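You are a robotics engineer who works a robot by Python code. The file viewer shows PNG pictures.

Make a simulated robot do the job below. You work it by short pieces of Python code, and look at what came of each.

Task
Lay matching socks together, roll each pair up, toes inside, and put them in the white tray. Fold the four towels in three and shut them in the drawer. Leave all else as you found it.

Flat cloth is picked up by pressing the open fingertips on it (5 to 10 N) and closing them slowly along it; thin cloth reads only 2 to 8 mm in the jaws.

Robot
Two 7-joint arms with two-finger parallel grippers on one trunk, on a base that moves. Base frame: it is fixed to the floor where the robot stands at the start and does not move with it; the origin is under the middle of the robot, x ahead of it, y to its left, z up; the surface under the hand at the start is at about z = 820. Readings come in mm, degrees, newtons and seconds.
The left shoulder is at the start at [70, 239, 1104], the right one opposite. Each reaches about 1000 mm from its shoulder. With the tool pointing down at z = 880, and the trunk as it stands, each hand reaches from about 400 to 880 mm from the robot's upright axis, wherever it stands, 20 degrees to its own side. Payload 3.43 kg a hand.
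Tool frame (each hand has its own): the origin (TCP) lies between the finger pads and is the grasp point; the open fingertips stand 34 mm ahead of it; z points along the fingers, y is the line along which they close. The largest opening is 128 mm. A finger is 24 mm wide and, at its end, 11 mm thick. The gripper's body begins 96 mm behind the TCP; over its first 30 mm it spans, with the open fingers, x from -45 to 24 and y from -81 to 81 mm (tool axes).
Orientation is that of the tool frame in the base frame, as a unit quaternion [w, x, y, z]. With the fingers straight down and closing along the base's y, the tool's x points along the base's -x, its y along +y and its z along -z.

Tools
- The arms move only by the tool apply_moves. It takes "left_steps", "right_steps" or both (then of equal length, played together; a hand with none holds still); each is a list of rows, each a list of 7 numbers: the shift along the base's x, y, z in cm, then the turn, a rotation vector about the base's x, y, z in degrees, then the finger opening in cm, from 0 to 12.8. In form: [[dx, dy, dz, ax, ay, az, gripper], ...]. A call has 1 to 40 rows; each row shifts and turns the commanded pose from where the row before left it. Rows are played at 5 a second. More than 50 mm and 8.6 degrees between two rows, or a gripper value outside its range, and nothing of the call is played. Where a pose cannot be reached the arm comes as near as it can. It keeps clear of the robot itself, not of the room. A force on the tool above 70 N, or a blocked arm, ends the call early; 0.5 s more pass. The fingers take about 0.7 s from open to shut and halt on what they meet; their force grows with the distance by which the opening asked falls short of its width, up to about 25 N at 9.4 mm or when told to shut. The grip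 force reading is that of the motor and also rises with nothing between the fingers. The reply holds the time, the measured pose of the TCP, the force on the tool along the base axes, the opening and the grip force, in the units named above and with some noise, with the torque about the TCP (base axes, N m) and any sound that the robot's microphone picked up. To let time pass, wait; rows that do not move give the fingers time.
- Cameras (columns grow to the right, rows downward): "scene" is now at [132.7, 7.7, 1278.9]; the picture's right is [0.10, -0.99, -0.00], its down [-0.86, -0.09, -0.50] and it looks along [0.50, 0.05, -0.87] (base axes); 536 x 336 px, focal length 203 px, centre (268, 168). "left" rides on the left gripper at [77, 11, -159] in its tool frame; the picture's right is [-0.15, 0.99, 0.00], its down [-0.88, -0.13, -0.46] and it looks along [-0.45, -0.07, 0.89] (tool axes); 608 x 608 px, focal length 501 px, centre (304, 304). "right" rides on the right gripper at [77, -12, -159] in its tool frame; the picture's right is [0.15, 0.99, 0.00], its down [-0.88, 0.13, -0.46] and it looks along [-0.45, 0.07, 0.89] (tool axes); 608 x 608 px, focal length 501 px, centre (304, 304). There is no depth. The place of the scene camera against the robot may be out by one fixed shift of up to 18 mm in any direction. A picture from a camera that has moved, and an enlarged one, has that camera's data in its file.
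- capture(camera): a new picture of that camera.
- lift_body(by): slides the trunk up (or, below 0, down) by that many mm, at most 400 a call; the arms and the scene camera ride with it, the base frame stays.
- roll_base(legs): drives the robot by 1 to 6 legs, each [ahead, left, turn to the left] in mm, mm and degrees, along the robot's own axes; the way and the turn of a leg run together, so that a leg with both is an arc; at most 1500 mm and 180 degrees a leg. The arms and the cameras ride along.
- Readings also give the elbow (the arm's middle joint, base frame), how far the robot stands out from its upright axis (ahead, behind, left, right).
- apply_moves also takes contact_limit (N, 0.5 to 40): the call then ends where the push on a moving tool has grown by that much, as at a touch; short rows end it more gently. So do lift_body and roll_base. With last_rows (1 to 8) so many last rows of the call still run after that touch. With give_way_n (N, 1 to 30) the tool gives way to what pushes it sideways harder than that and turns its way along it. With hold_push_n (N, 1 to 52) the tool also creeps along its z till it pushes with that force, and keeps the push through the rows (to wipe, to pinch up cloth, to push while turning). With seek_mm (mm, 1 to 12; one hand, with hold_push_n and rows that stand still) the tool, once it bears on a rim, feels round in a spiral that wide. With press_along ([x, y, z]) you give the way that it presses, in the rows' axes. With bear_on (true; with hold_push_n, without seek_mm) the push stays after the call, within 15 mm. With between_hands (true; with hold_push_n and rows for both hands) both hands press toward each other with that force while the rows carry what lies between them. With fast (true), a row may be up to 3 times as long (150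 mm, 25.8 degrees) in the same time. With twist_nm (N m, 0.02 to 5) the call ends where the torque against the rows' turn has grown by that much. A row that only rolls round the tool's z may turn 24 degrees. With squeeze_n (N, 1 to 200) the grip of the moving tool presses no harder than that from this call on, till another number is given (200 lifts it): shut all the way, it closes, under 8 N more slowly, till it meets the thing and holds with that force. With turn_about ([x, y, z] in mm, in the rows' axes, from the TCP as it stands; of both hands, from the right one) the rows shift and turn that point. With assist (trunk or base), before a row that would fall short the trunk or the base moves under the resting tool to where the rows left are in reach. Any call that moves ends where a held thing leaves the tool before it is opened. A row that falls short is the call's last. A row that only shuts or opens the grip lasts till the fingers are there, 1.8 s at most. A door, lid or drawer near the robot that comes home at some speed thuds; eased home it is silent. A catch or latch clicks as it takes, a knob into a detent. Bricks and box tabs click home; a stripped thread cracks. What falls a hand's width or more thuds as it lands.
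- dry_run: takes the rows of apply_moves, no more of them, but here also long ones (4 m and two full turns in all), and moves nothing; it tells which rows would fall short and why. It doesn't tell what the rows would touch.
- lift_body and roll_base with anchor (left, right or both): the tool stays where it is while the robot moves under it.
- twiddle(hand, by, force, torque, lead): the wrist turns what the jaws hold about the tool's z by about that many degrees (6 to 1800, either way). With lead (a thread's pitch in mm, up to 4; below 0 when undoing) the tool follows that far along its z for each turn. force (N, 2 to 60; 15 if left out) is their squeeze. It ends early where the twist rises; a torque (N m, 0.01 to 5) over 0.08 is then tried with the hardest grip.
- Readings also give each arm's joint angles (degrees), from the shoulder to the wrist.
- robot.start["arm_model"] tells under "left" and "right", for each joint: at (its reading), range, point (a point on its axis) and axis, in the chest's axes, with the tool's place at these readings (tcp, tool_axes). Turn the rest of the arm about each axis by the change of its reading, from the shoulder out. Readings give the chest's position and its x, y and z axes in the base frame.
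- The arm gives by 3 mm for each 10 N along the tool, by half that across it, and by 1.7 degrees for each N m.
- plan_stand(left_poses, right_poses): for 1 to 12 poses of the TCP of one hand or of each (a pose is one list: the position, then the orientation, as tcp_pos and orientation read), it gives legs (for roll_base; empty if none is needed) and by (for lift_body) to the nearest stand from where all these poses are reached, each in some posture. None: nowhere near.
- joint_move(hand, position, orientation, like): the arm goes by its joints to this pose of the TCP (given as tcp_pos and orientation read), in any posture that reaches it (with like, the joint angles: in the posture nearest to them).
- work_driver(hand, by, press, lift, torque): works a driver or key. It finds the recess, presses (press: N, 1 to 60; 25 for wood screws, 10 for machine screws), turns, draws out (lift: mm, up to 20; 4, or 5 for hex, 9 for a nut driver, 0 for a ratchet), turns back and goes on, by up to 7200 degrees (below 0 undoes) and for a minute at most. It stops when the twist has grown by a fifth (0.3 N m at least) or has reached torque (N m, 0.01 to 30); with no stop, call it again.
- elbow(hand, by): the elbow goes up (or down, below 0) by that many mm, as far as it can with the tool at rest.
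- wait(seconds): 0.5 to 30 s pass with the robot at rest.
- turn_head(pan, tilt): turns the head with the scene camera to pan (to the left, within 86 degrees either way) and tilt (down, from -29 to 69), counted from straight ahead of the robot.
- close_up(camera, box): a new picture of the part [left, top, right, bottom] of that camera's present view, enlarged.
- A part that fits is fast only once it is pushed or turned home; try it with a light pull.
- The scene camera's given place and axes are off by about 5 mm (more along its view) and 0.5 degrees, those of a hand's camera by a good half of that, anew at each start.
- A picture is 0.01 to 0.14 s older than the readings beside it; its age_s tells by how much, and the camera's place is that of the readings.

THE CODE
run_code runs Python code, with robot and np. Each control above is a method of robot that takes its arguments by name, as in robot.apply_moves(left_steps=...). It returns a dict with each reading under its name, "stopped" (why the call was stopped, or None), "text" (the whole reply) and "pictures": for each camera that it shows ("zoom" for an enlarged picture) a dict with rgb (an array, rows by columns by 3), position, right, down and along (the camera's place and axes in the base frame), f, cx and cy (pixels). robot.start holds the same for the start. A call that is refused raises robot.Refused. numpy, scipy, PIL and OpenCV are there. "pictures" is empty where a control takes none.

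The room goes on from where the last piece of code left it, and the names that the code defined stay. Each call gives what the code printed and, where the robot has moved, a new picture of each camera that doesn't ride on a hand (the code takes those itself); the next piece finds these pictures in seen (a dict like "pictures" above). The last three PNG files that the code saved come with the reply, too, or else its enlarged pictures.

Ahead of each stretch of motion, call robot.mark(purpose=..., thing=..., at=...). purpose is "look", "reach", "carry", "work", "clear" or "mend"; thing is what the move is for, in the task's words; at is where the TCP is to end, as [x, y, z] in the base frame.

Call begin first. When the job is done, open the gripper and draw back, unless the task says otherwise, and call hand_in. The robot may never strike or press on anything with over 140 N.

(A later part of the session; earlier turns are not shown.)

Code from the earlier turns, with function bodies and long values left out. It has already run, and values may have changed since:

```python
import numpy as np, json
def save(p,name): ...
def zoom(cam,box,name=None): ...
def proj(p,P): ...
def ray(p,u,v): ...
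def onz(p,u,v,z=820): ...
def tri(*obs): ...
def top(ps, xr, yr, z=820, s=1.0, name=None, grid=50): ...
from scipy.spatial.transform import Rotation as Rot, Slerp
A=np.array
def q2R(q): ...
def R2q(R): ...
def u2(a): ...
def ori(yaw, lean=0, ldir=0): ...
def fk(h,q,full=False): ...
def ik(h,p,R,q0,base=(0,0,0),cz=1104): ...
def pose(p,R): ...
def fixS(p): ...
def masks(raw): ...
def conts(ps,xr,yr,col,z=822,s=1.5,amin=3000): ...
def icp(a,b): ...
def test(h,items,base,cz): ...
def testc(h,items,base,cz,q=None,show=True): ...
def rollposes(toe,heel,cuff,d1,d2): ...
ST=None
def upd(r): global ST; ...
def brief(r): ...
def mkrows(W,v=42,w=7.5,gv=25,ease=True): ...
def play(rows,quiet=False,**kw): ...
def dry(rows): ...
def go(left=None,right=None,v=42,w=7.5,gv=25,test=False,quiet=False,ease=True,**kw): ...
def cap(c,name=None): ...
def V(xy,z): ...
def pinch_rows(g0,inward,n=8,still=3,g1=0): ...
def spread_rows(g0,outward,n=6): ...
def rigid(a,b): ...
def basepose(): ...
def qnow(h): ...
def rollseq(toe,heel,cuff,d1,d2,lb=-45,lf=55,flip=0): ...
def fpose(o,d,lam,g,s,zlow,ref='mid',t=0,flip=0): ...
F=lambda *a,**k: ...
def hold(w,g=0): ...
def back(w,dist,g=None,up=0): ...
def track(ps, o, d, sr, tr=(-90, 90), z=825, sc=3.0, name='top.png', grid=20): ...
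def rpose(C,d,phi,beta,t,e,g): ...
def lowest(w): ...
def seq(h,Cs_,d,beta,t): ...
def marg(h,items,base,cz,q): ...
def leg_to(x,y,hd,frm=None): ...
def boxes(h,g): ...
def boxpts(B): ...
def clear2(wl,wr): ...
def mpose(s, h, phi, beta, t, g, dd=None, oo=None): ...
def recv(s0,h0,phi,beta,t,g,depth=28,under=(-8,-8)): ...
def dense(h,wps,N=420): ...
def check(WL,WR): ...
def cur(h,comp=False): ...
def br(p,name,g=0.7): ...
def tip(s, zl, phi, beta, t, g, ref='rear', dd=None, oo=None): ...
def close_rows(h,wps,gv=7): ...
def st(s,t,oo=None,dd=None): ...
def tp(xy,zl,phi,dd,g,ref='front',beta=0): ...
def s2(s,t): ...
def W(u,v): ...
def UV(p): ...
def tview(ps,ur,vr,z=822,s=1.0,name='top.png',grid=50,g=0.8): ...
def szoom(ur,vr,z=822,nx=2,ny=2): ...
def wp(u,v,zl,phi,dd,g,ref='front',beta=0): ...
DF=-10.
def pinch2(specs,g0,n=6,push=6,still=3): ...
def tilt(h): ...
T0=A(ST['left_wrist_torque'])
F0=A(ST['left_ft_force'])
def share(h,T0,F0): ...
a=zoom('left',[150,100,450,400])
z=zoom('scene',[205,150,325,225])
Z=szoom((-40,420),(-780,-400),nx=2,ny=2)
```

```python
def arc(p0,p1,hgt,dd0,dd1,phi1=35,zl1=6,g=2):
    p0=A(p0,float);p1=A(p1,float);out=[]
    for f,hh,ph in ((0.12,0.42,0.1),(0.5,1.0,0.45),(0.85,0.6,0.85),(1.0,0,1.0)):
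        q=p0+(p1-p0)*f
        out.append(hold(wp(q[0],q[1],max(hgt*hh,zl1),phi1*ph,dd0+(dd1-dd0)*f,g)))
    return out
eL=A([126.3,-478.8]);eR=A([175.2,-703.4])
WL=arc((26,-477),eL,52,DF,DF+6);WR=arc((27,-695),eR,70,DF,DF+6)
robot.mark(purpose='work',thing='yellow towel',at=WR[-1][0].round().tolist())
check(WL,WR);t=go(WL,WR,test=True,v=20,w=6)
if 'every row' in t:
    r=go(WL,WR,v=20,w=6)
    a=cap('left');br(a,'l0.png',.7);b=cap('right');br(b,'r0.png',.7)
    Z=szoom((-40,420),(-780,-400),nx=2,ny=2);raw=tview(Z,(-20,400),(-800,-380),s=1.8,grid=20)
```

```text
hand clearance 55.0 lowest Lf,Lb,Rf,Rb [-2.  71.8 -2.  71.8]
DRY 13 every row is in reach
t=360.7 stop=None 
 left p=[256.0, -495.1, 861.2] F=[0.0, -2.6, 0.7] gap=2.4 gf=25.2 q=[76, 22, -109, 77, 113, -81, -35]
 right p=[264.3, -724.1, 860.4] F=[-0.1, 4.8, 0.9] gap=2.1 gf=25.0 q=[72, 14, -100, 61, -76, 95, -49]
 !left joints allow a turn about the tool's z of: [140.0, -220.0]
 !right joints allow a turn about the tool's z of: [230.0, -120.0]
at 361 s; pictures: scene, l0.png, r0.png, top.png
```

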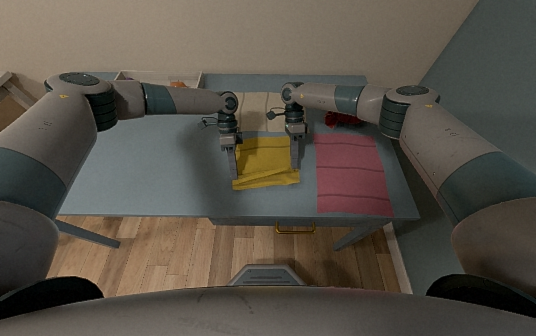

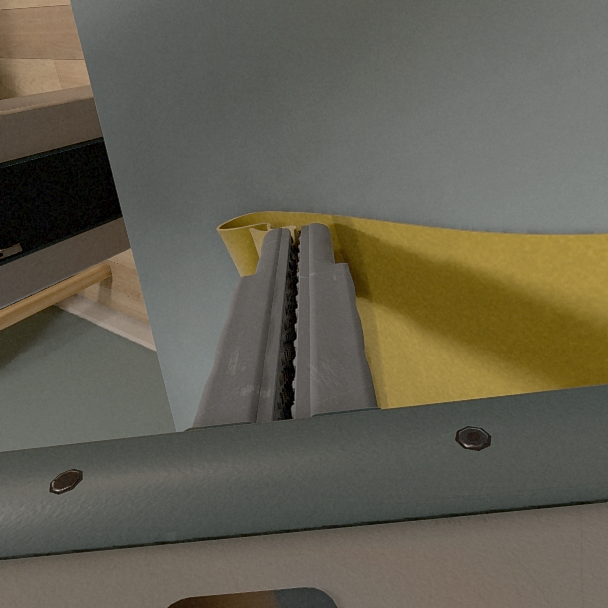

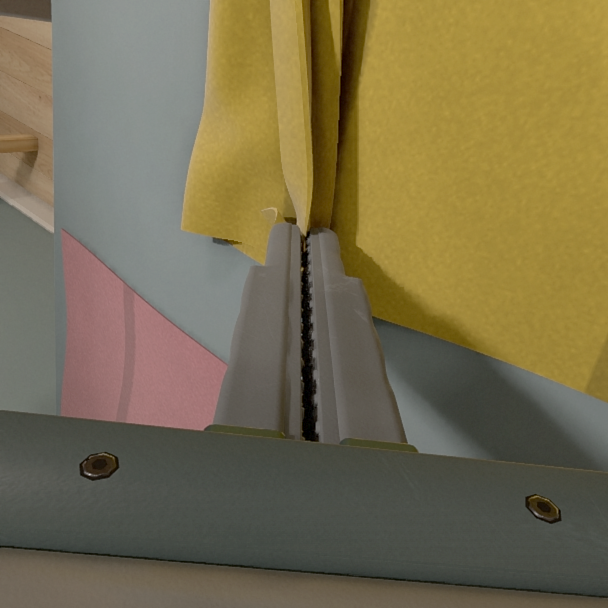

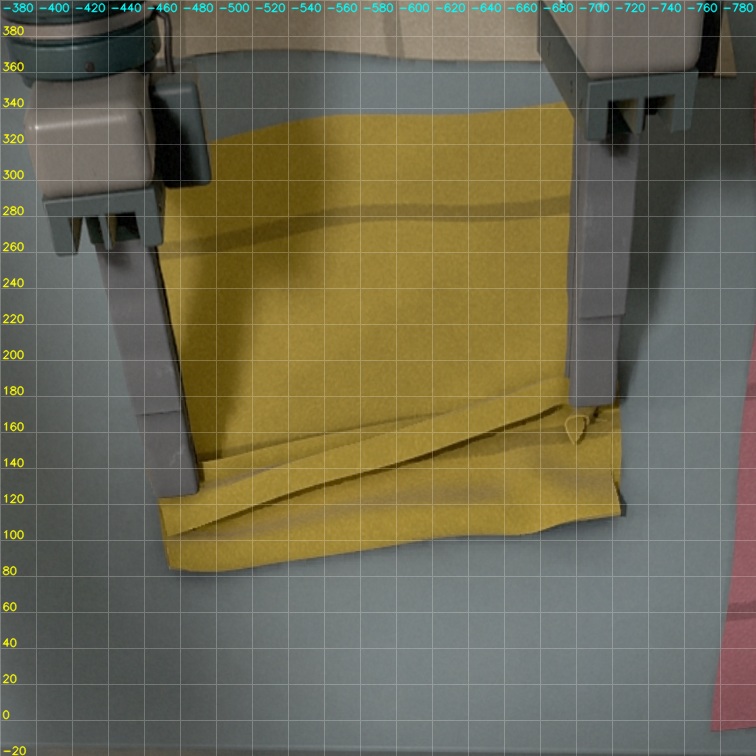

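```python
dd=DF+6
WL=[wp(eL[0]-1,eL[1]-2,8,22,dd,14,'rear'),wp(eL[0]-1,eL[1]-2,10,4,dd,50,'rear')]
WR=[wp(eR[0]-1,eR[1]+2,8,22,dd,14,'rear'),wp(eR[0]-1,eR[1]+2,10,4,dd,50,'rear')]
r=go(WL,WR,v=14,w=7,gv=14)
a=zoom('left',[150,100,450,400]);br(a,'l0.png',.7);b=cap('right');br(b,'r0.png',.7)
z=zoom('scene',[215,150,325,205]);br(z,'z.png',.8)
```

```text
t=363.3 stop=None 
 left p=[262.5, -495.7, 866.4] F=[-0.4, 0.0, 0.0] gap=50.4 gf=0.0 q=[84, 27, -117, 104, 80, -64, -4]
 right p=[272.3, -723.6, 867.2] F=[-0.3, 0.4, 0.3] gap=50.4 gf=0.1 q=[77, 25, -104, 94, -101, 74, -24]
 !left joints allow a turn about the tool's z of: [160.0, -180.0]
 !right joints allow a turn about the tool's z of: [200.0, -140.0]
at 363 s; pictures: scene, l0.png, r0.png, z.png
```

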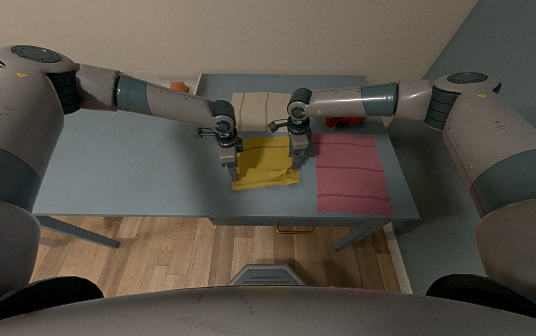

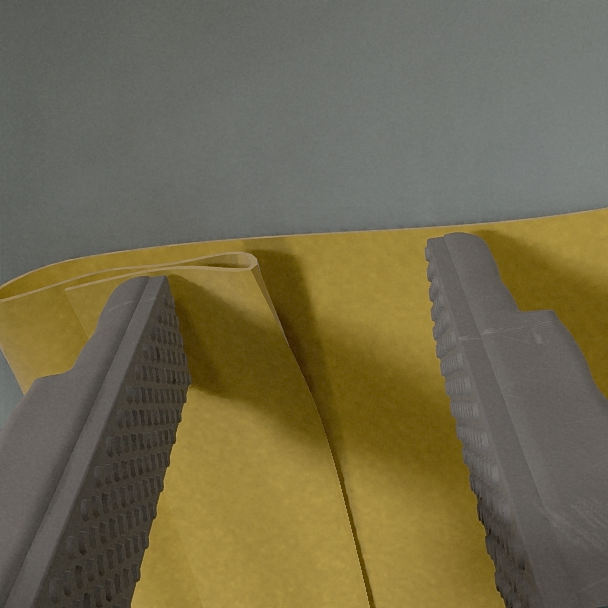

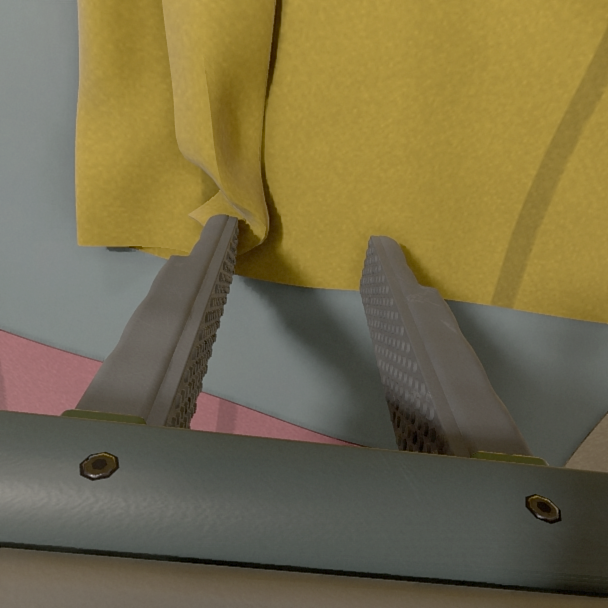

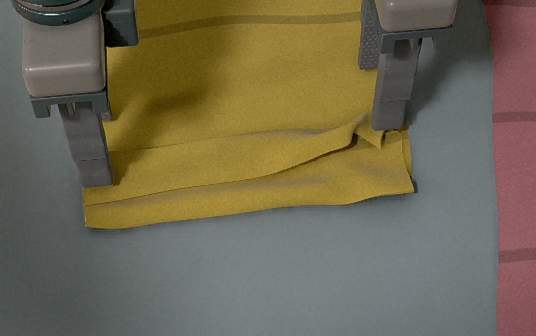

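```python
robot.mark(purpose='clear',thing='yellow towel',at=V(W(120,-700),960).round().tolist())
pl,pr=cur('left')[0],cur('right')[0]
WL=[(pl+[0,0,35],None,50),(V(W(150,-420),975),ori(-95),50)]
WR=[(pr+[0,0,35],None,50),(V(W(40,-700),960),ori(-100),60)]
r=go(WL,WR,v=36)
b=cap('right');br(b,'r0.png',.7);Hb=b
zd=fixS(zoom('scene',[265,205,325,245]));br(zd,'z1.png',.6)
Z=szoom((-40,420),(-780,-400),nx=2,ny=2);raw=tview(Z,(-20,400),(-800,-380),s=1.5,grid=20)
```

```text
t=365.2 stop=None 
 left p=[270.1, -440.1, 975.2] F=[0.2, 0.0, -0.8] gap=50.4 gf=0.1 q=[95, 37, -115, 116, 84, -69, -6]
 right p=[112.8, -696.0, 960.9] F=[1.3, 0.3, -0.2] gap=59.1 gf=0.0 q=[81, 32, -103, 132, -108, 82, 13]
 !left joints allow a turn about the tool's z of: [160.0, -180.0]
 !right joints allow a turn about the tool's z of: [170.0, -190.0]
at 365 s; pictures: scene, r0.png, z1.png, top.png
```

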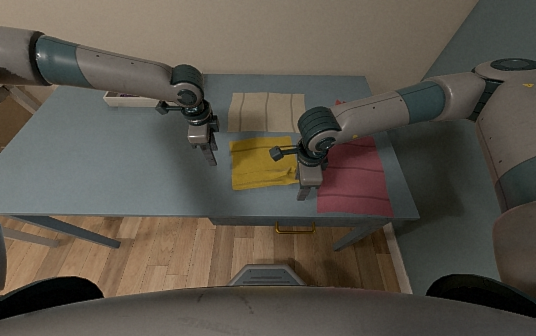

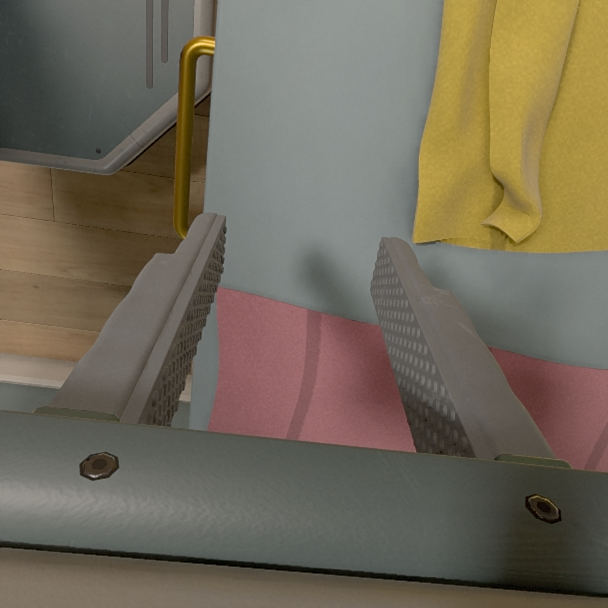

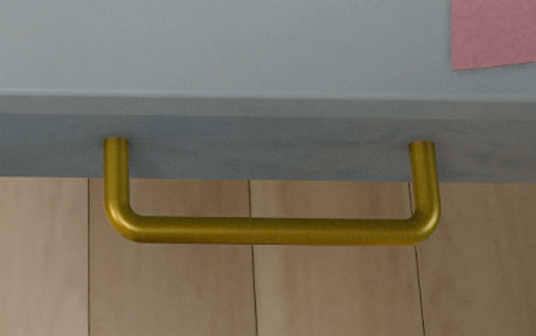

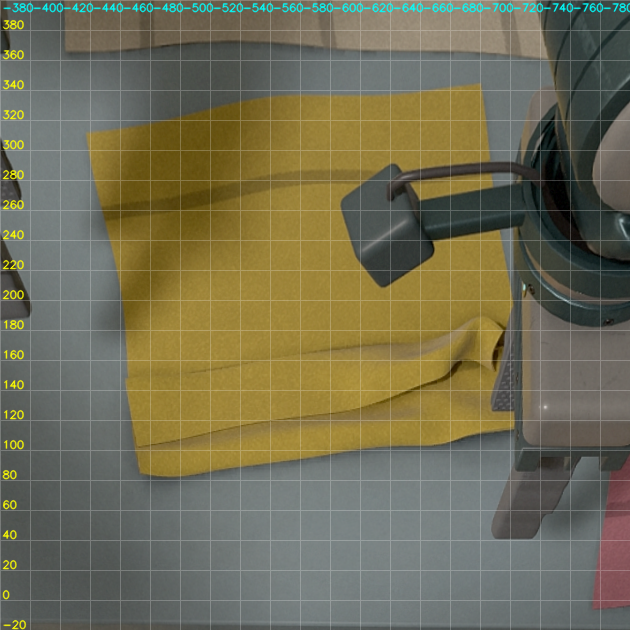

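```python
for (a1,a2) in [((188,50),(120,228)),((181,228),(425,230))]:
    X,e=tri((Hb,*a1),(zd,*a2));print(UV(X).round(),X[2].round(),np.round(e,1))
# drawer front
for uv in [(116,139),(422,143)]:
    p=zd;dv=ray(p,*uv);
    for zz_ in (750,760): print('root',zz_,UV(onz(p,*uv,z=zz_)).round())
Z=szoom((350,620),(-1120,-830),nx=1,ny=1);raw=tview(Z,(350,620),(-1120,-830),s=2.6,grid=20,g=.7)
for bu,bv,hd in [(-230,-700,-10),(-210,-650,-20),(-200,-620,-25)]:
    bb=(*W(bu,bv),hd)
    w_=wp(505,-1055,0,0,DF,40,'mid')
    q,e=ik('right',w_[0],w_[1],qnow('right'),bb,1319);pts=fk('right',q,True)[2]
    el=Rot.from_euler('z',hd,degrees=True).apply(pts[3])+[bb[0],bb[1],1319]
    print(bu,bv,hd,q.round(),round(e),UV(el).round())
```

```text
[ -48. -638.] 734.0 [2.2 2.2]
[ -49. -772.] 726.0 [5.1 5.1]
root 750 [ -13. -638.]
root 760 [ -16. -638.]
root 750 [ -15. -775.]
root 760 [ -18. -773.]
-230 -700 -10 [ 72.  32. -94.  52. -94.  71. -69.] 0 [  197. -1139.]
-210 -650 -20 [ 72.  19. -92.  37. -94.  72. -81.] 0 [  184. -1074.]
-200 -620 -25 [ 72.  10. -90.  22. -94.  73. -92.] 0 [  185. -1012.]
at 365 s; pictures: top.png
```

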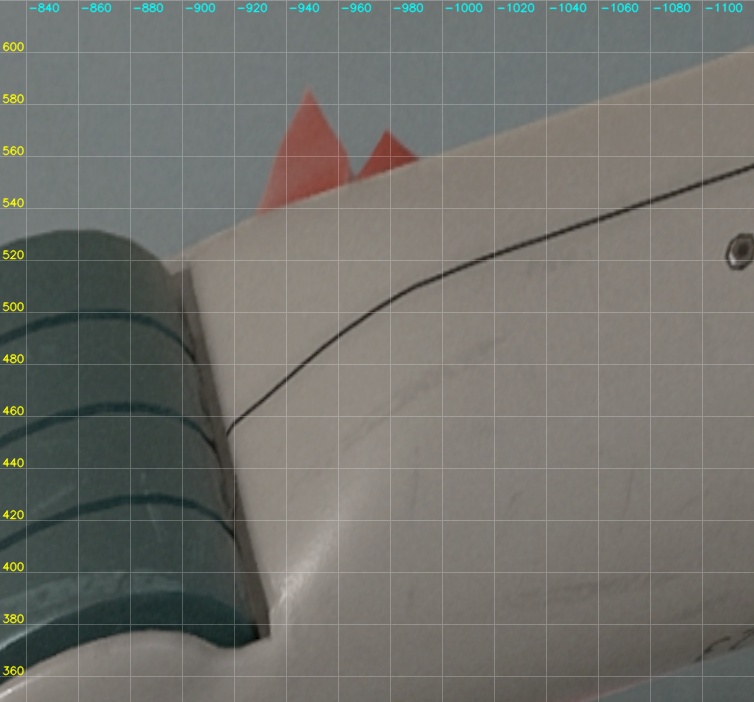

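```python
robot.mark(purpose='reach',thing='red towel',at=V(W(505,-1055),857).round().tolist())
r=upd(robot.roll_base(legs=[leg_to(*W(-243,-690),-10)]));print(UV(basepose()),basepose(),r['stopped'])
WR=[(V(W(380,-960),985),ori(-80),52),wp(500,-1050,75,0,DF+10,46,'mid')]
t=go(None,WR,test=True)
if 'every row' in t:
    r=go(None,WR,v=40);print(UV(r['right_elbow']))
    b=cap('right');br(b,'r0.png',.7);Rb=b
    tview([b],(380,620),(-1120,-860),s=2.8,grid=20,g=.7)
    Rs=fixS(zoom('scene',[290,105,370,160]));br(Rs,'z.png',.7)
```

```text
[-243.13452342 -687.36244698] (-163.8, -634.7, -10.1) None
DRY 12 every row is in reach
t=370.4 stop=None 
 left p=[380.5, -557.1, 975.6] F=[0.2, 0.2, -0.3] gap=50.4 gf=0.0 q=[95, 37, -114, 117, 84, -69, -6]
 right p=[505.4, -1122.1, 929.2] F=[0.6, 1.4, -0.1] gap=46.9 gf=0.0 q=[82, 36, -100, 60, -88, 74, -76]
 !right joints allow a turn about the tool's z of: [250.0, -90.0]
[  187.06414747 -1153.03382636]
at 370 s; pictures: scene, r0.png, top.png, z.png
```

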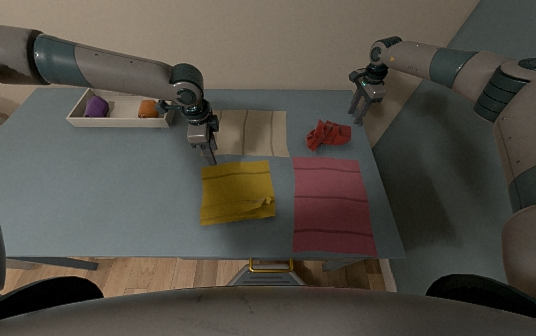

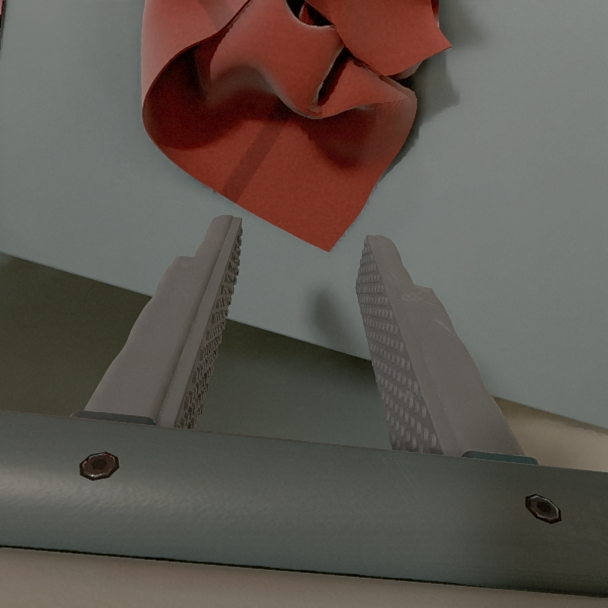

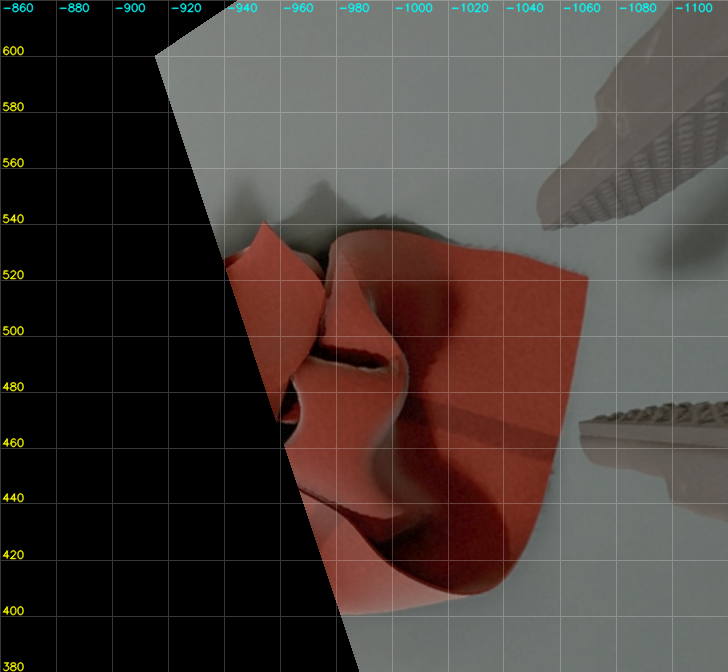

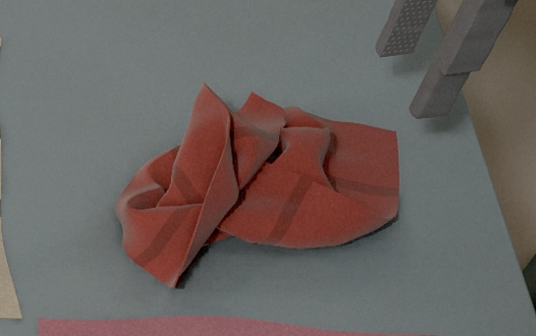

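```python
def press_even(hs,g,push=8):
    base={h:(A(ST[h+'_wrist_torque']),A(ST[h+'_ft_force'])) for h in hs}
    r=play({h:[[0,0,0,0,0,0,g/10]]*5 for h in hs},hold_push_n=push,quiet=True)
    for it in range(2):
        sh={h:share(h,*base[h]) for h in hs};print({h:sh[h][1:] for h in hs},[ST[h+'_tcp_pos'][2] for h in hs])
        rows={};need=False
        for h in hs:
            y=sh[h][1]/(g/2+4);ang=0
            if abs(y)>0.62: ang=-np.sign(y)*0.45;need=True
            # +y finger bears more -> raise it: turn about tool x so that +y goes up (toward -z of tool)
            ax=q2R(ST[h+'_orientation']).apply([1,0,0])*ang
            rows[h]=[[0,0,0,*map(float,ax),g/10],[0,0,0,0,0,0,g/10],[0,0,0,0,0,0,g/10]]
        if not need or it==1: break
        r=play(rows,hold_push_n=push,quiet=True)
    return r
dd=-21
r=go(None,[wp(496,-1047,25,0,dd,42,'mid'),wp(496,-1047,3,0,dd,42,'mid')],v=24,quiet=True)
r=press_even(['right'],42)
r=pinch2({'right':A([0,0,0.])},42,n=7,push=7,still=0)
b=zoom('right',[150,50,450,350]);br(b,'r0.png',.7)
```

```text
{'right': (np.float64(1.4), np.float64(-12.7), array([ 0. , -2.5, -9. ]))} [855.6]
t=382.0 stop=None 
 left p=[380.6, -556.8, 975.4] F=[-0.1, -0.2, 0.0] gap=50.4 gf=0.0 q=[95, 37, -114, 117, 84, -69, -6]
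 right p=[502.3, -1116.7, 856.0] F=[2.0, 0.0, 6.2] gap=6.6 gf=2.6 q=[76, 33, -100, 55, -90, 68, -56]
 !right joints allow a turn about the tool's z of: [230.0, -110.0]
at 382 s; pictures: scene, r0.png
```

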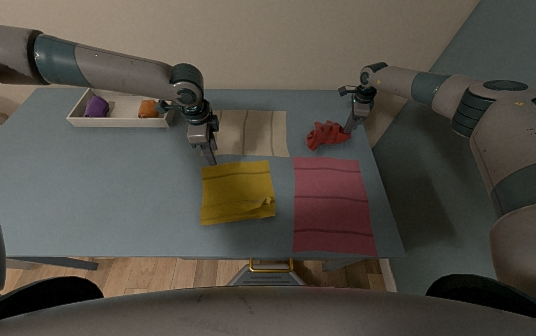

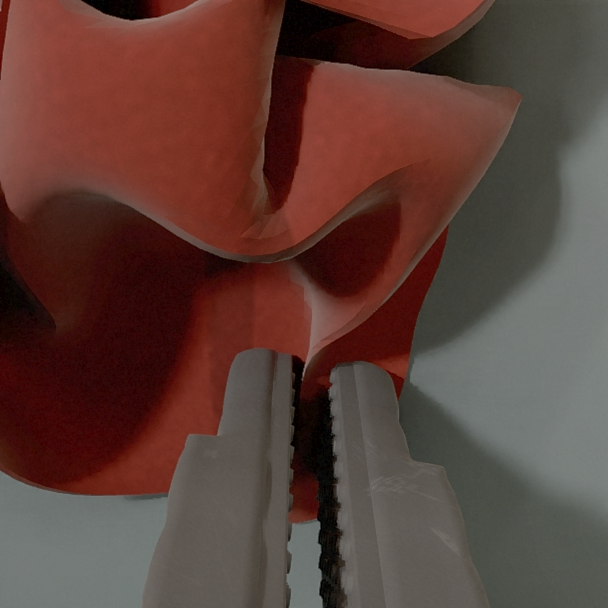

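```python
def ease_up(hs,dz=3.0):
    return play({h:[[0,0,dz/10,0,0,0,0],[0,0,0,0,0,0,0]] for h in hs})
r=ease_up(['right'])
assert 1<r['right_finger_gap']<5
robot.mark(purpose='carry',thing='red towel',at=V(W(330,-800),1330).round().tolist())
WR=[(V(W(490,-1020),960),None,0),(V(W(470,-950),1130),ori(-105),0),(V(W(400,-860),1330),ori(-100),0)]
t=go(None,WR,test=True,v=36)
```

```text
t=383.0 stop=None 
 left p=[380.7, -557.0, 975.6] F=[0.0, 0.0, -0.2] gap=50.4 gf=0.0 q=[95, 37, -114, 117, 84, -69, -6]
 right p=[502.2, -1117.0, 856.6] F=[0.8, -0.2, 3.1] gap=2.8 gf=23.9 q=[76, 33, -100, 54, -90, 68, -57]
 !right joints allow a turn about the tool's z of: [230.0, -110.0]
DRY 16 every row is in reach
at 383 s; pictures: scene
```

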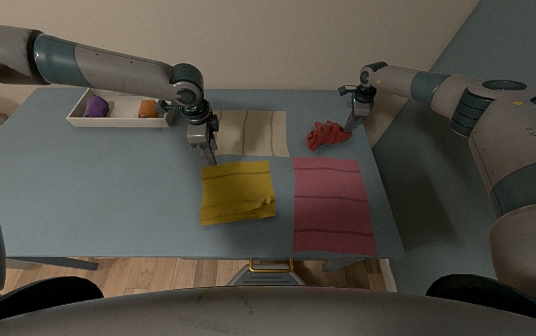

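```python
WR=[(V(W(490,-1010),970),None,0),(V(W(470,-960),1150),ori(-105),0),(V(W(455,-930),1305),ori(-100),0)]
t=go(None,WR,test=True,v=36)
r=go(None,WR,v=36);print(UV(r['right_elbow']),r['right_elbow'])
z=cap('scene');b=cap('right');br(b,'r0.png',.7)
```

```text
DRY 14 every row is in reach
t=386.4 stop=None 
 left p=[380.9, -557.0, 975.4] F=[0.2, 0.4, -0.3] gap=50.4 gf=0.0 q=[95, 37, -114, 117, 84, -69, -6]
 right p=[481.5, -994.6, 1305.3] F=[0.8, 1.0, -0.5] gap=2.4 gf=23.2 q=[111, 31, -92, 71, -76, 104, -48]
 !right joints allow a turn about the tool's z of: [240.0, -120.0]
[  184.46182904 -1120.99903373] [182.0, -1136.0, 1455.0]
at 386 s; pictures: scene, r0.png
```

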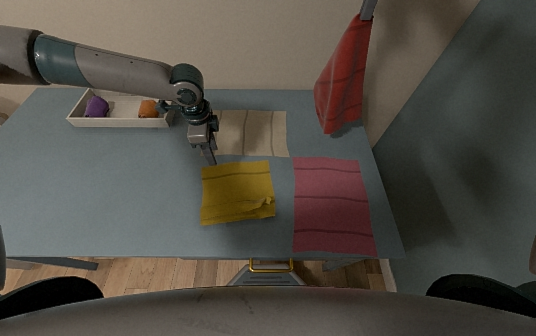

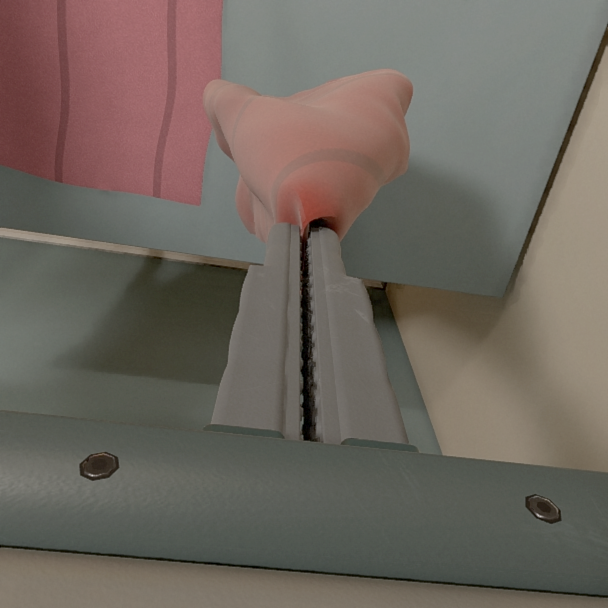

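```python
R1=fixS(zoom('scene',[290,0,400,150]));br(R1,'z0.png',.7)
r=upd(robot.roll_base(legs=[leg_to(*W(-290,-130),-10)]));print(UV(basepose()),basepose(),r['stopped']);brief(r)
R2=fixS(zoom('scene',[290,0,400,150]));br(R2,'z1.png',.7)
print(UV(cur('right')[0]),UV(cur('left')[0]))
```

```text
[-294.20882665 -137.98513079] (-118.7, -84.8, -9.7) None
t=394.3 stop=None 
 left p=[426.6, -0.3, 975.3] F=[-0.2, 0.1, -0.1] gap=50.4 gf=0.0 q=[95, 37, -114, 117, 84, -69, -6]
 right p=[532.8, -435.7, 1305.4] F=[0.7, 0.5, -0.7] gap=2.4 gf=23.2 q=[111, 31, -92, 72, -76, 104, -48]
[ 408.32656998 -370.42238357] [228.13357005  39.92147562]
at 394 s; pictures: scene, z0.png, z1.png
```

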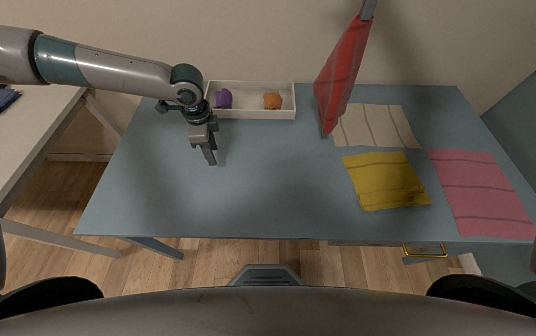

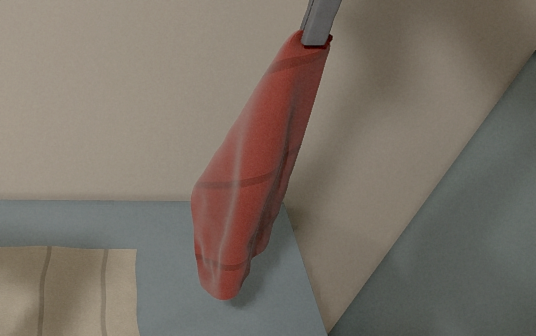

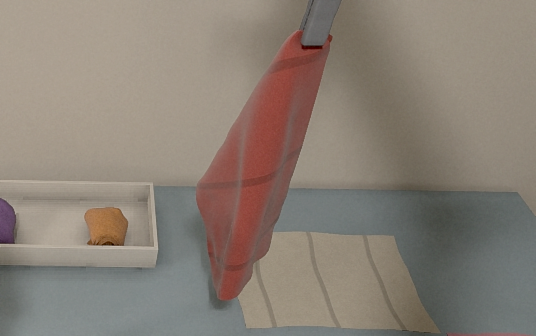

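```python
def side(u,v,z,az=-100,lean=85,g=70):
    # left tool pointing along azimuth az, camera underneath
    return (V(W(u,v),z),ori(az,lean,az+180),g)
robot.mark(purpose='reach',thing='red towel',at=V(W(330,-170),1030).round().tolist())
WL=[side(320,10,1040)]
WR=[(V(W(320,-280),1305),ori(-60),0)]
check(WL,WR);t=go(WL,WR,test=True)
if 'every row' in t:
    r=go(WL,WR,v=30);r=upd(robot.wait(seconds=0.5))
    a=cap('left');br(a,'l0.png',.7);b=cap('right');br(b,'r0.png',.7)
    R2=fixS(zoom('scene',[250,20,390,180]));br(R2,'z1.png',.7)
```

```text
hand clearance 319.5 lowest Lf,Lb,Rf,Rb [120.3 121.8 450.2 580.1]
DRY 13 every row is in reach
t=398.5 stop=None 
 left p=[511.9, -46.5, 1039.9] F=[-1.5, -3.5, -3.8] gap=70.3 gf=0.1 q=[48, 47, -62, 84, 152, -58, -95]
 right p=[461.4, -332.2, 1304.5] F=[0.7, 0.4, 0.1] gap=2.4 gf=23.1 q=[111, 30, -88, 91, -71, 102, -66]
 !left joints allow a turn about the tool's z of: [90.0, -270.0]
 !right joints allow a turn about the tool's z of: [260.0, -100.0]
at 400 s; pictures: scene, l0.png, r0.png, z1.png
```

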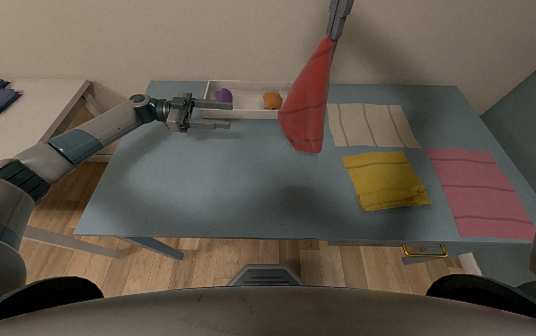

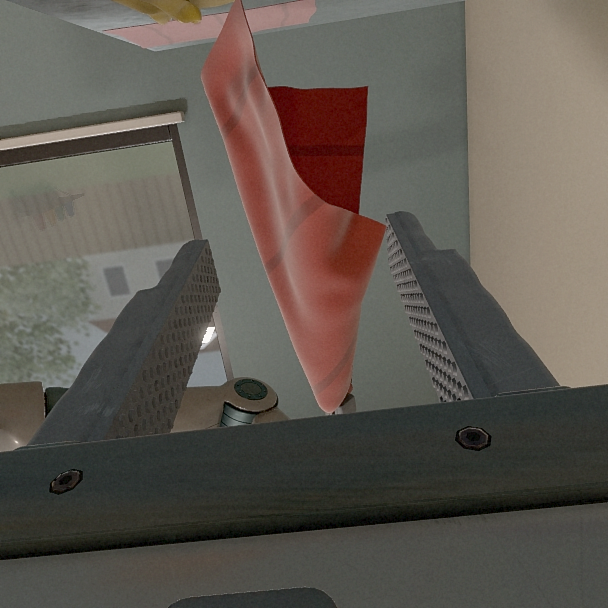

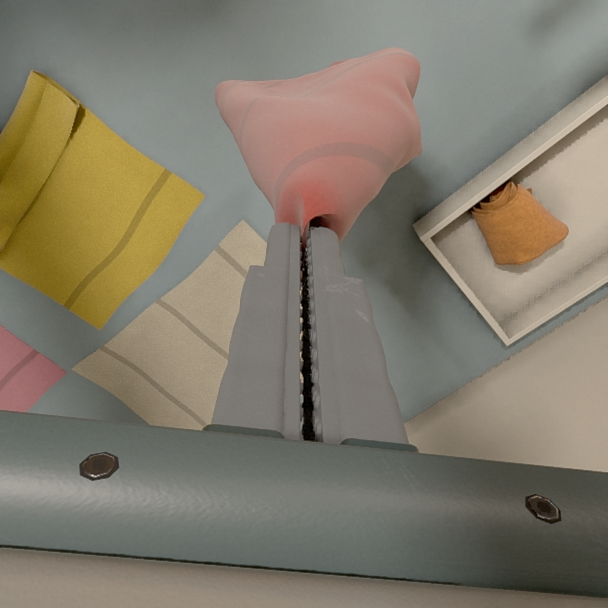

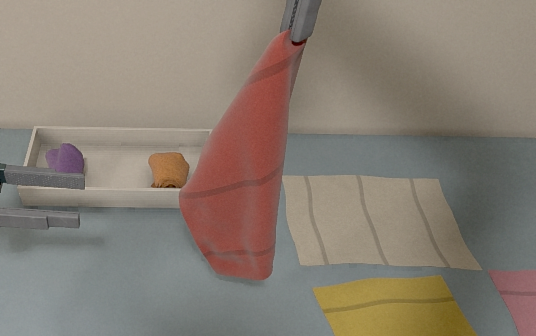

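```python
La,Rb=a,b
za=zoom('left',[270,160,420,310]);br(za,'l0.png',.7);zb=zoom('right',[340,30,480,200]);br(zb,'r0.png',.7)
X,e=tri((La,386,226),(Rb,423,151));print('B',UV(X).round(),X[2].round(),np.round(e,1));XB=X
for uv in [(410,50),(420,65)]:
    for l in [(323,202),(300,180),(345,210)]:
        X,e=tri((La,*l),(Rb,*uv));print(uv,l,UV(X).round(),X[2].round(),np.round(e,1))
for l in [(323,202),(300,180)]:
    X,e=tri((La,*l),(R2,181,200));print('scene',l,UV(X).round(),X[2].round(),np.round(e,1))
print('right tip',UV(cur('right')[0]),cur('right')[0][2]-34)
```

```text
B [ 374. -208.] 1074.0 [1.6 1.6]
(410, 50) (323, 202) [ 323. -170.] 1041.0 [7.6 7.6]
(410, 50) (300, 180) [ 317. -168.] 1025.0 [0.1 0.1]
(410, 50) (345, 210) [ 330. -170.] 1048.0 [15.1 15.1]
(420, 65) (323, 202) [ 329. -171.] 1042.0 [1. 1.]
(420, 65) (300, 180) [ 324. -169.] 1026.0 [7. 7.]
(420, 65) (345, 210) [ 336. -171.] 1049.0 [8.6 8.6]
scene (323, 202) [ 327. -177.] 1040.0 [5.1 5.1]
scene (300, 180) [ 321. -178.] 1031.0 [5.8 5.8]
right tip [ 320.36888198 -281.03812812] 1270.7
at 401 s; pictures: l0.png, r0.png
```

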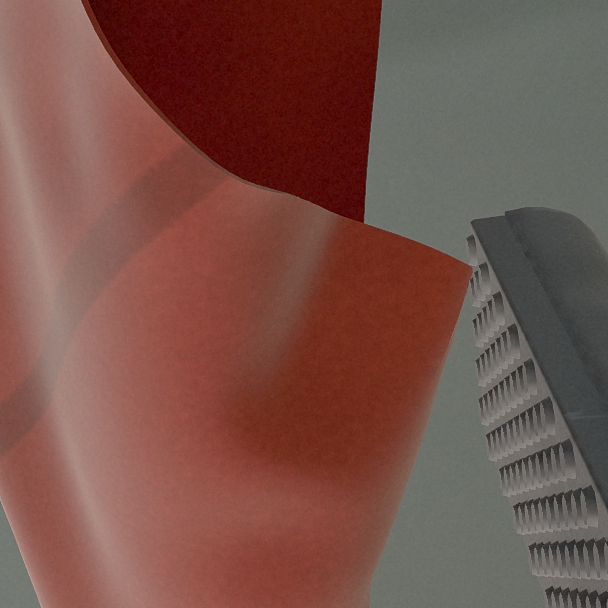

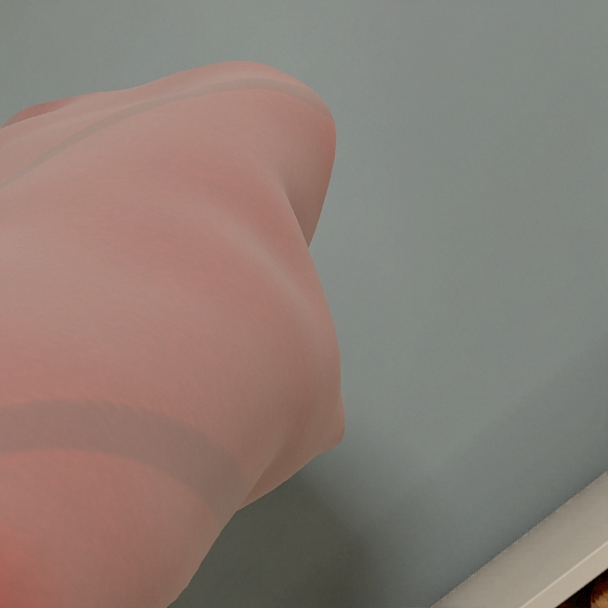

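```python
WR=[(V(W(330,-290),1305),ori(32),0)]
WL=[side(330,-10,1060,az=-118)]
check(WL,WR);t=go(WL,WR,test=True,w=7)
if 'every row' in t:
    r=go(WL,WR,w=7);r=upd(robot.wait(seconds=1.0))
    La=cap('left');br(La,'l0.png',.7);Rb=cap('right');br(Rb,'r0.png',.7)
    R2=fixS(zoom('scene',[260,20,400,190]));br(R2,'z1.png',.7)
```

```text
hand clearance 296.3 lowest Lf,Lb,Rf,Rb [204.3 121.8 449.9 579.7]
DRY 15 every row is in reach
t=404.3 stop=None 
 left p=[518.3, -67.9, 1059.5] F=[-0.8, -3.1, -3.1] gap=70.3 gf=0.1 q=[52, 34, -54, 68, 142, -84, -91]
 right p=[470.1, -343.0, 1305.3] F=[0.4, 0.8, 0.1] gap=2.4 gf=23.3 q=[110, 30, -86, 89, -73, 104, -160]
 !left joints allow a turn about the tool's z of: [90.0, -270.0]
 !right joints allow a turn about the tool's z of: [360.0, -10.0]
at 406 s; pictures: scene, l0.png, r0.png, z1.png
```

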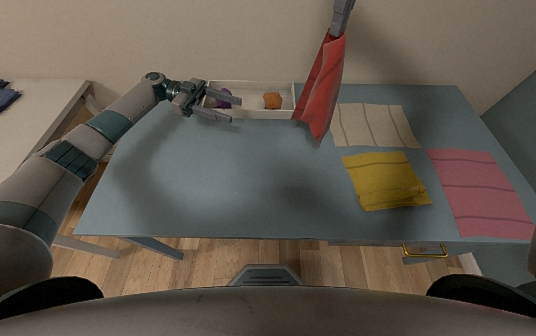

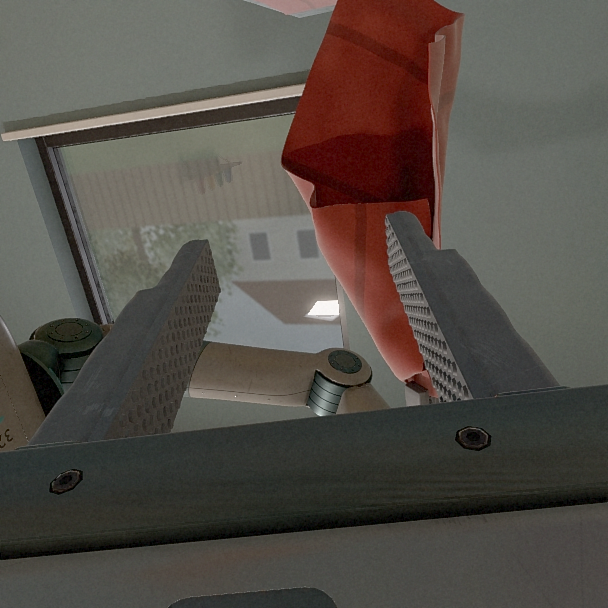

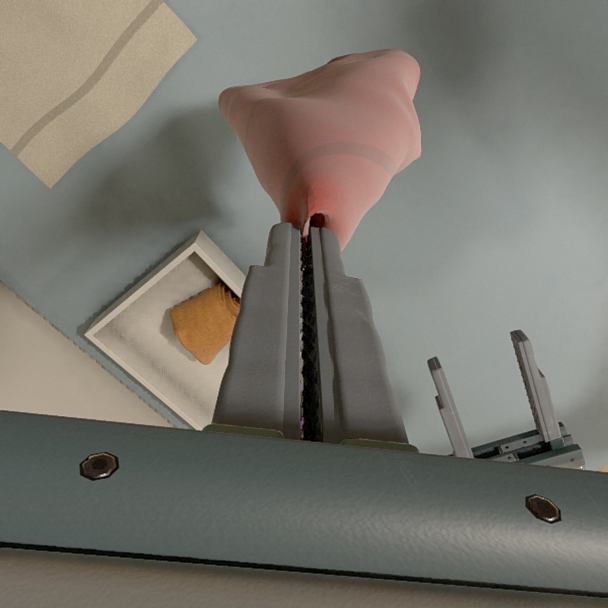

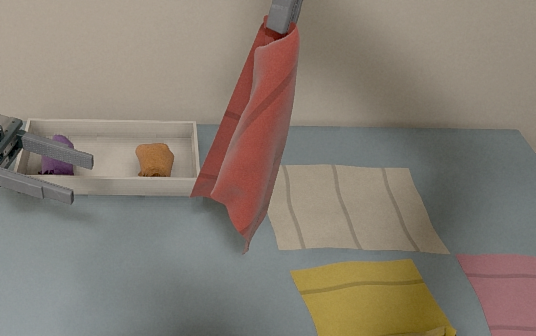

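```python
za=zoom('left',[390,0,500,110]);br(za,'l0.png',.6);zs=fixS(zoom('scene',[285,100,325,135]));br(zs,'z1.png',.7)
X,e=tri((La,438,30),(R2,190,197));print('D',UV(X).round(),X[2].round(),np.round(e,1))
print('right tip',UV(cur('right')[0]),cur('right')[0][2]-34,np.linalg.norm(X-cur('right')[0]+[0,0,34]))
```

```text
D [ 365. -224.] 970.0 [3.2 3.2]
right tip [ 330.48193779 -290.01844561] 1271.2 310.1467612065737
at 407 s; pictures: l0.png, z1.png
```

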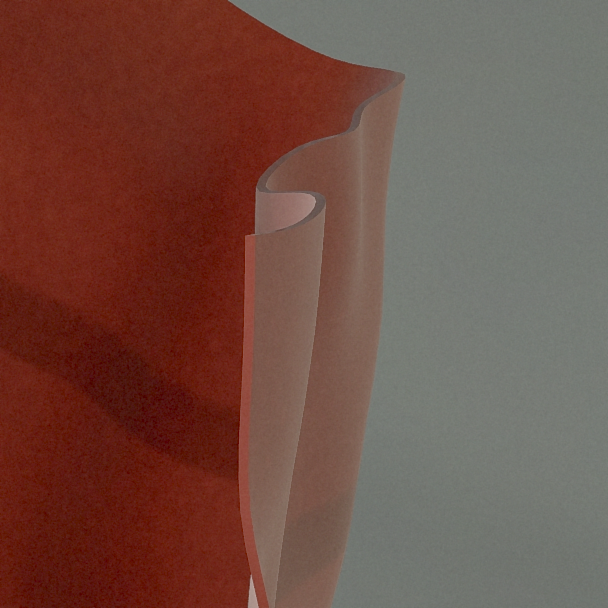

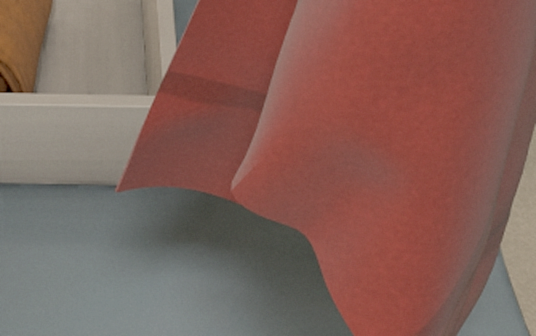

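```python
import inspect
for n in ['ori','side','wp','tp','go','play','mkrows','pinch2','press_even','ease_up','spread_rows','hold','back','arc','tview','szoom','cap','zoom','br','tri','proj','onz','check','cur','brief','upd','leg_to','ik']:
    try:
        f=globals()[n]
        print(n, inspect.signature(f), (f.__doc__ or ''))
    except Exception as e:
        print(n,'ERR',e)
print(ST.keys() if isinstance(ST,dict) else ST)
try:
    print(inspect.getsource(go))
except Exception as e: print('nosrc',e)
pl=cap('left'); ps=cap('scene'); pr=cap('right')
br(pl,'l.png',0.8); br(ps,'s.png',0.8); br(pr,'r.png',0.8)
```

```text
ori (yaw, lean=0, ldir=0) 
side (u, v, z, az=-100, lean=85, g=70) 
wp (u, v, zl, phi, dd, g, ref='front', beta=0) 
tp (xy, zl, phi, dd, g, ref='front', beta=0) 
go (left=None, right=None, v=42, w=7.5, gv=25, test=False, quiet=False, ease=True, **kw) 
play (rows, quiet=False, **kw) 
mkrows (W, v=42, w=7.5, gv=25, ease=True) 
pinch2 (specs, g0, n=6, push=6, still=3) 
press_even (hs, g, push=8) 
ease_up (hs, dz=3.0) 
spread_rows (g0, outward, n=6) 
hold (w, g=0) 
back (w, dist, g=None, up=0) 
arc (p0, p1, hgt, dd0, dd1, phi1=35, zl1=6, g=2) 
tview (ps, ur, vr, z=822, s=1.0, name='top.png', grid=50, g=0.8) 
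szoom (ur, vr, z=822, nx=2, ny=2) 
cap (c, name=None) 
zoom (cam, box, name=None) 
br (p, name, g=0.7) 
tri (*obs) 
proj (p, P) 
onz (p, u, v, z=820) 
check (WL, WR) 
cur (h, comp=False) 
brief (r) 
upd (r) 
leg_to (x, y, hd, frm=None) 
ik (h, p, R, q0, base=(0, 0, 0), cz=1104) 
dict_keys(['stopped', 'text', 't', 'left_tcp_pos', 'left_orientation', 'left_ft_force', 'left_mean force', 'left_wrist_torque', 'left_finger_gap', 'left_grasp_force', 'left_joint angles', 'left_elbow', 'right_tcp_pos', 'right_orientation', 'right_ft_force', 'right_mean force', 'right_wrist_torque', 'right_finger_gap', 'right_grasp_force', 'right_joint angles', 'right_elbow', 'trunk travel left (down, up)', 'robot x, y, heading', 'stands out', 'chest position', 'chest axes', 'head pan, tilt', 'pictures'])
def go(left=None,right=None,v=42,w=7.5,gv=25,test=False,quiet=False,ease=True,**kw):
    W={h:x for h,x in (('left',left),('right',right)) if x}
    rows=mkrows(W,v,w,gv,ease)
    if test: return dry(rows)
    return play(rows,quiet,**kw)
at 407 s; pictures: l.png, s.png, r.png
```

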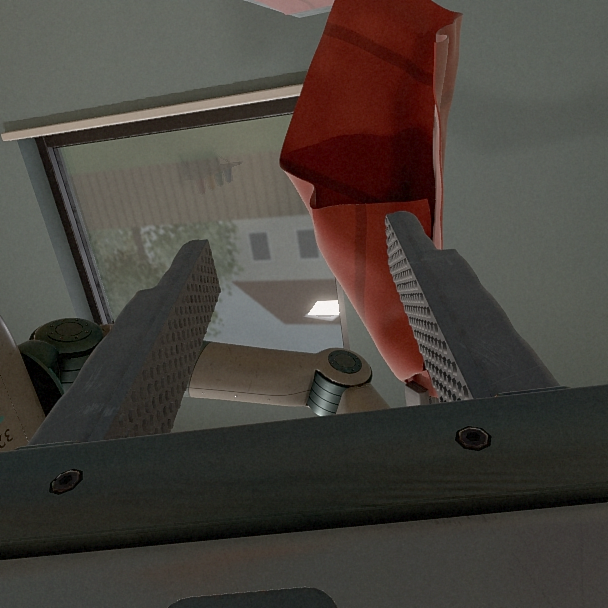

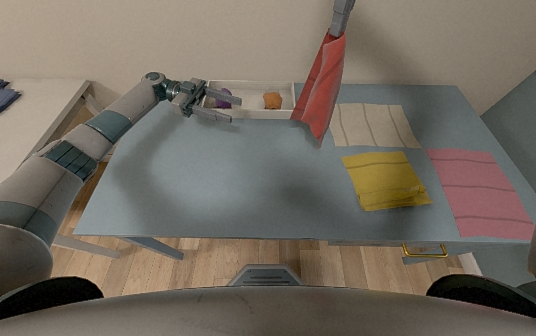

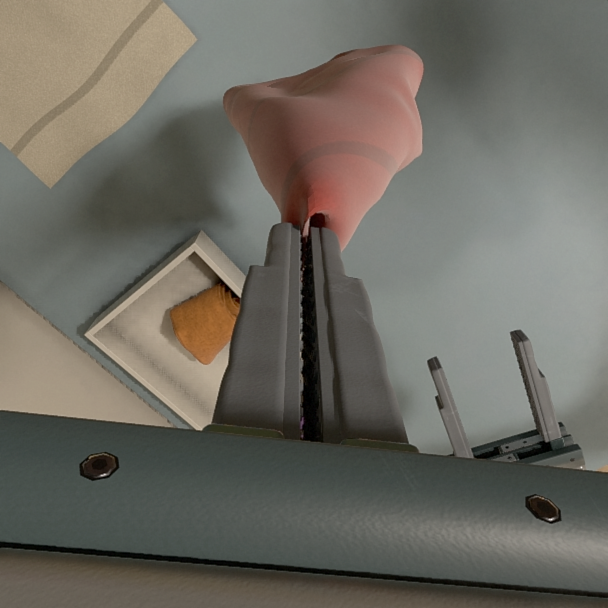

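```python
zl_=zoom('left',[260,0,520,260]); br(zl_,'zl.png',0.6)
zs_=zoom('scene',[260,10,400,160]); br(zs_,'zs.png',0.7)
D=V(W(365,-224),972)
print(proj(zl_,D),proj(zs_,D), zs_['position'])
```

```text
[425.09858056  85.36597981] [186.58507636 248.61685572] [  18.4 -108.7 1495. ]
at 407 s; pictures: zl.png, zs.png
```

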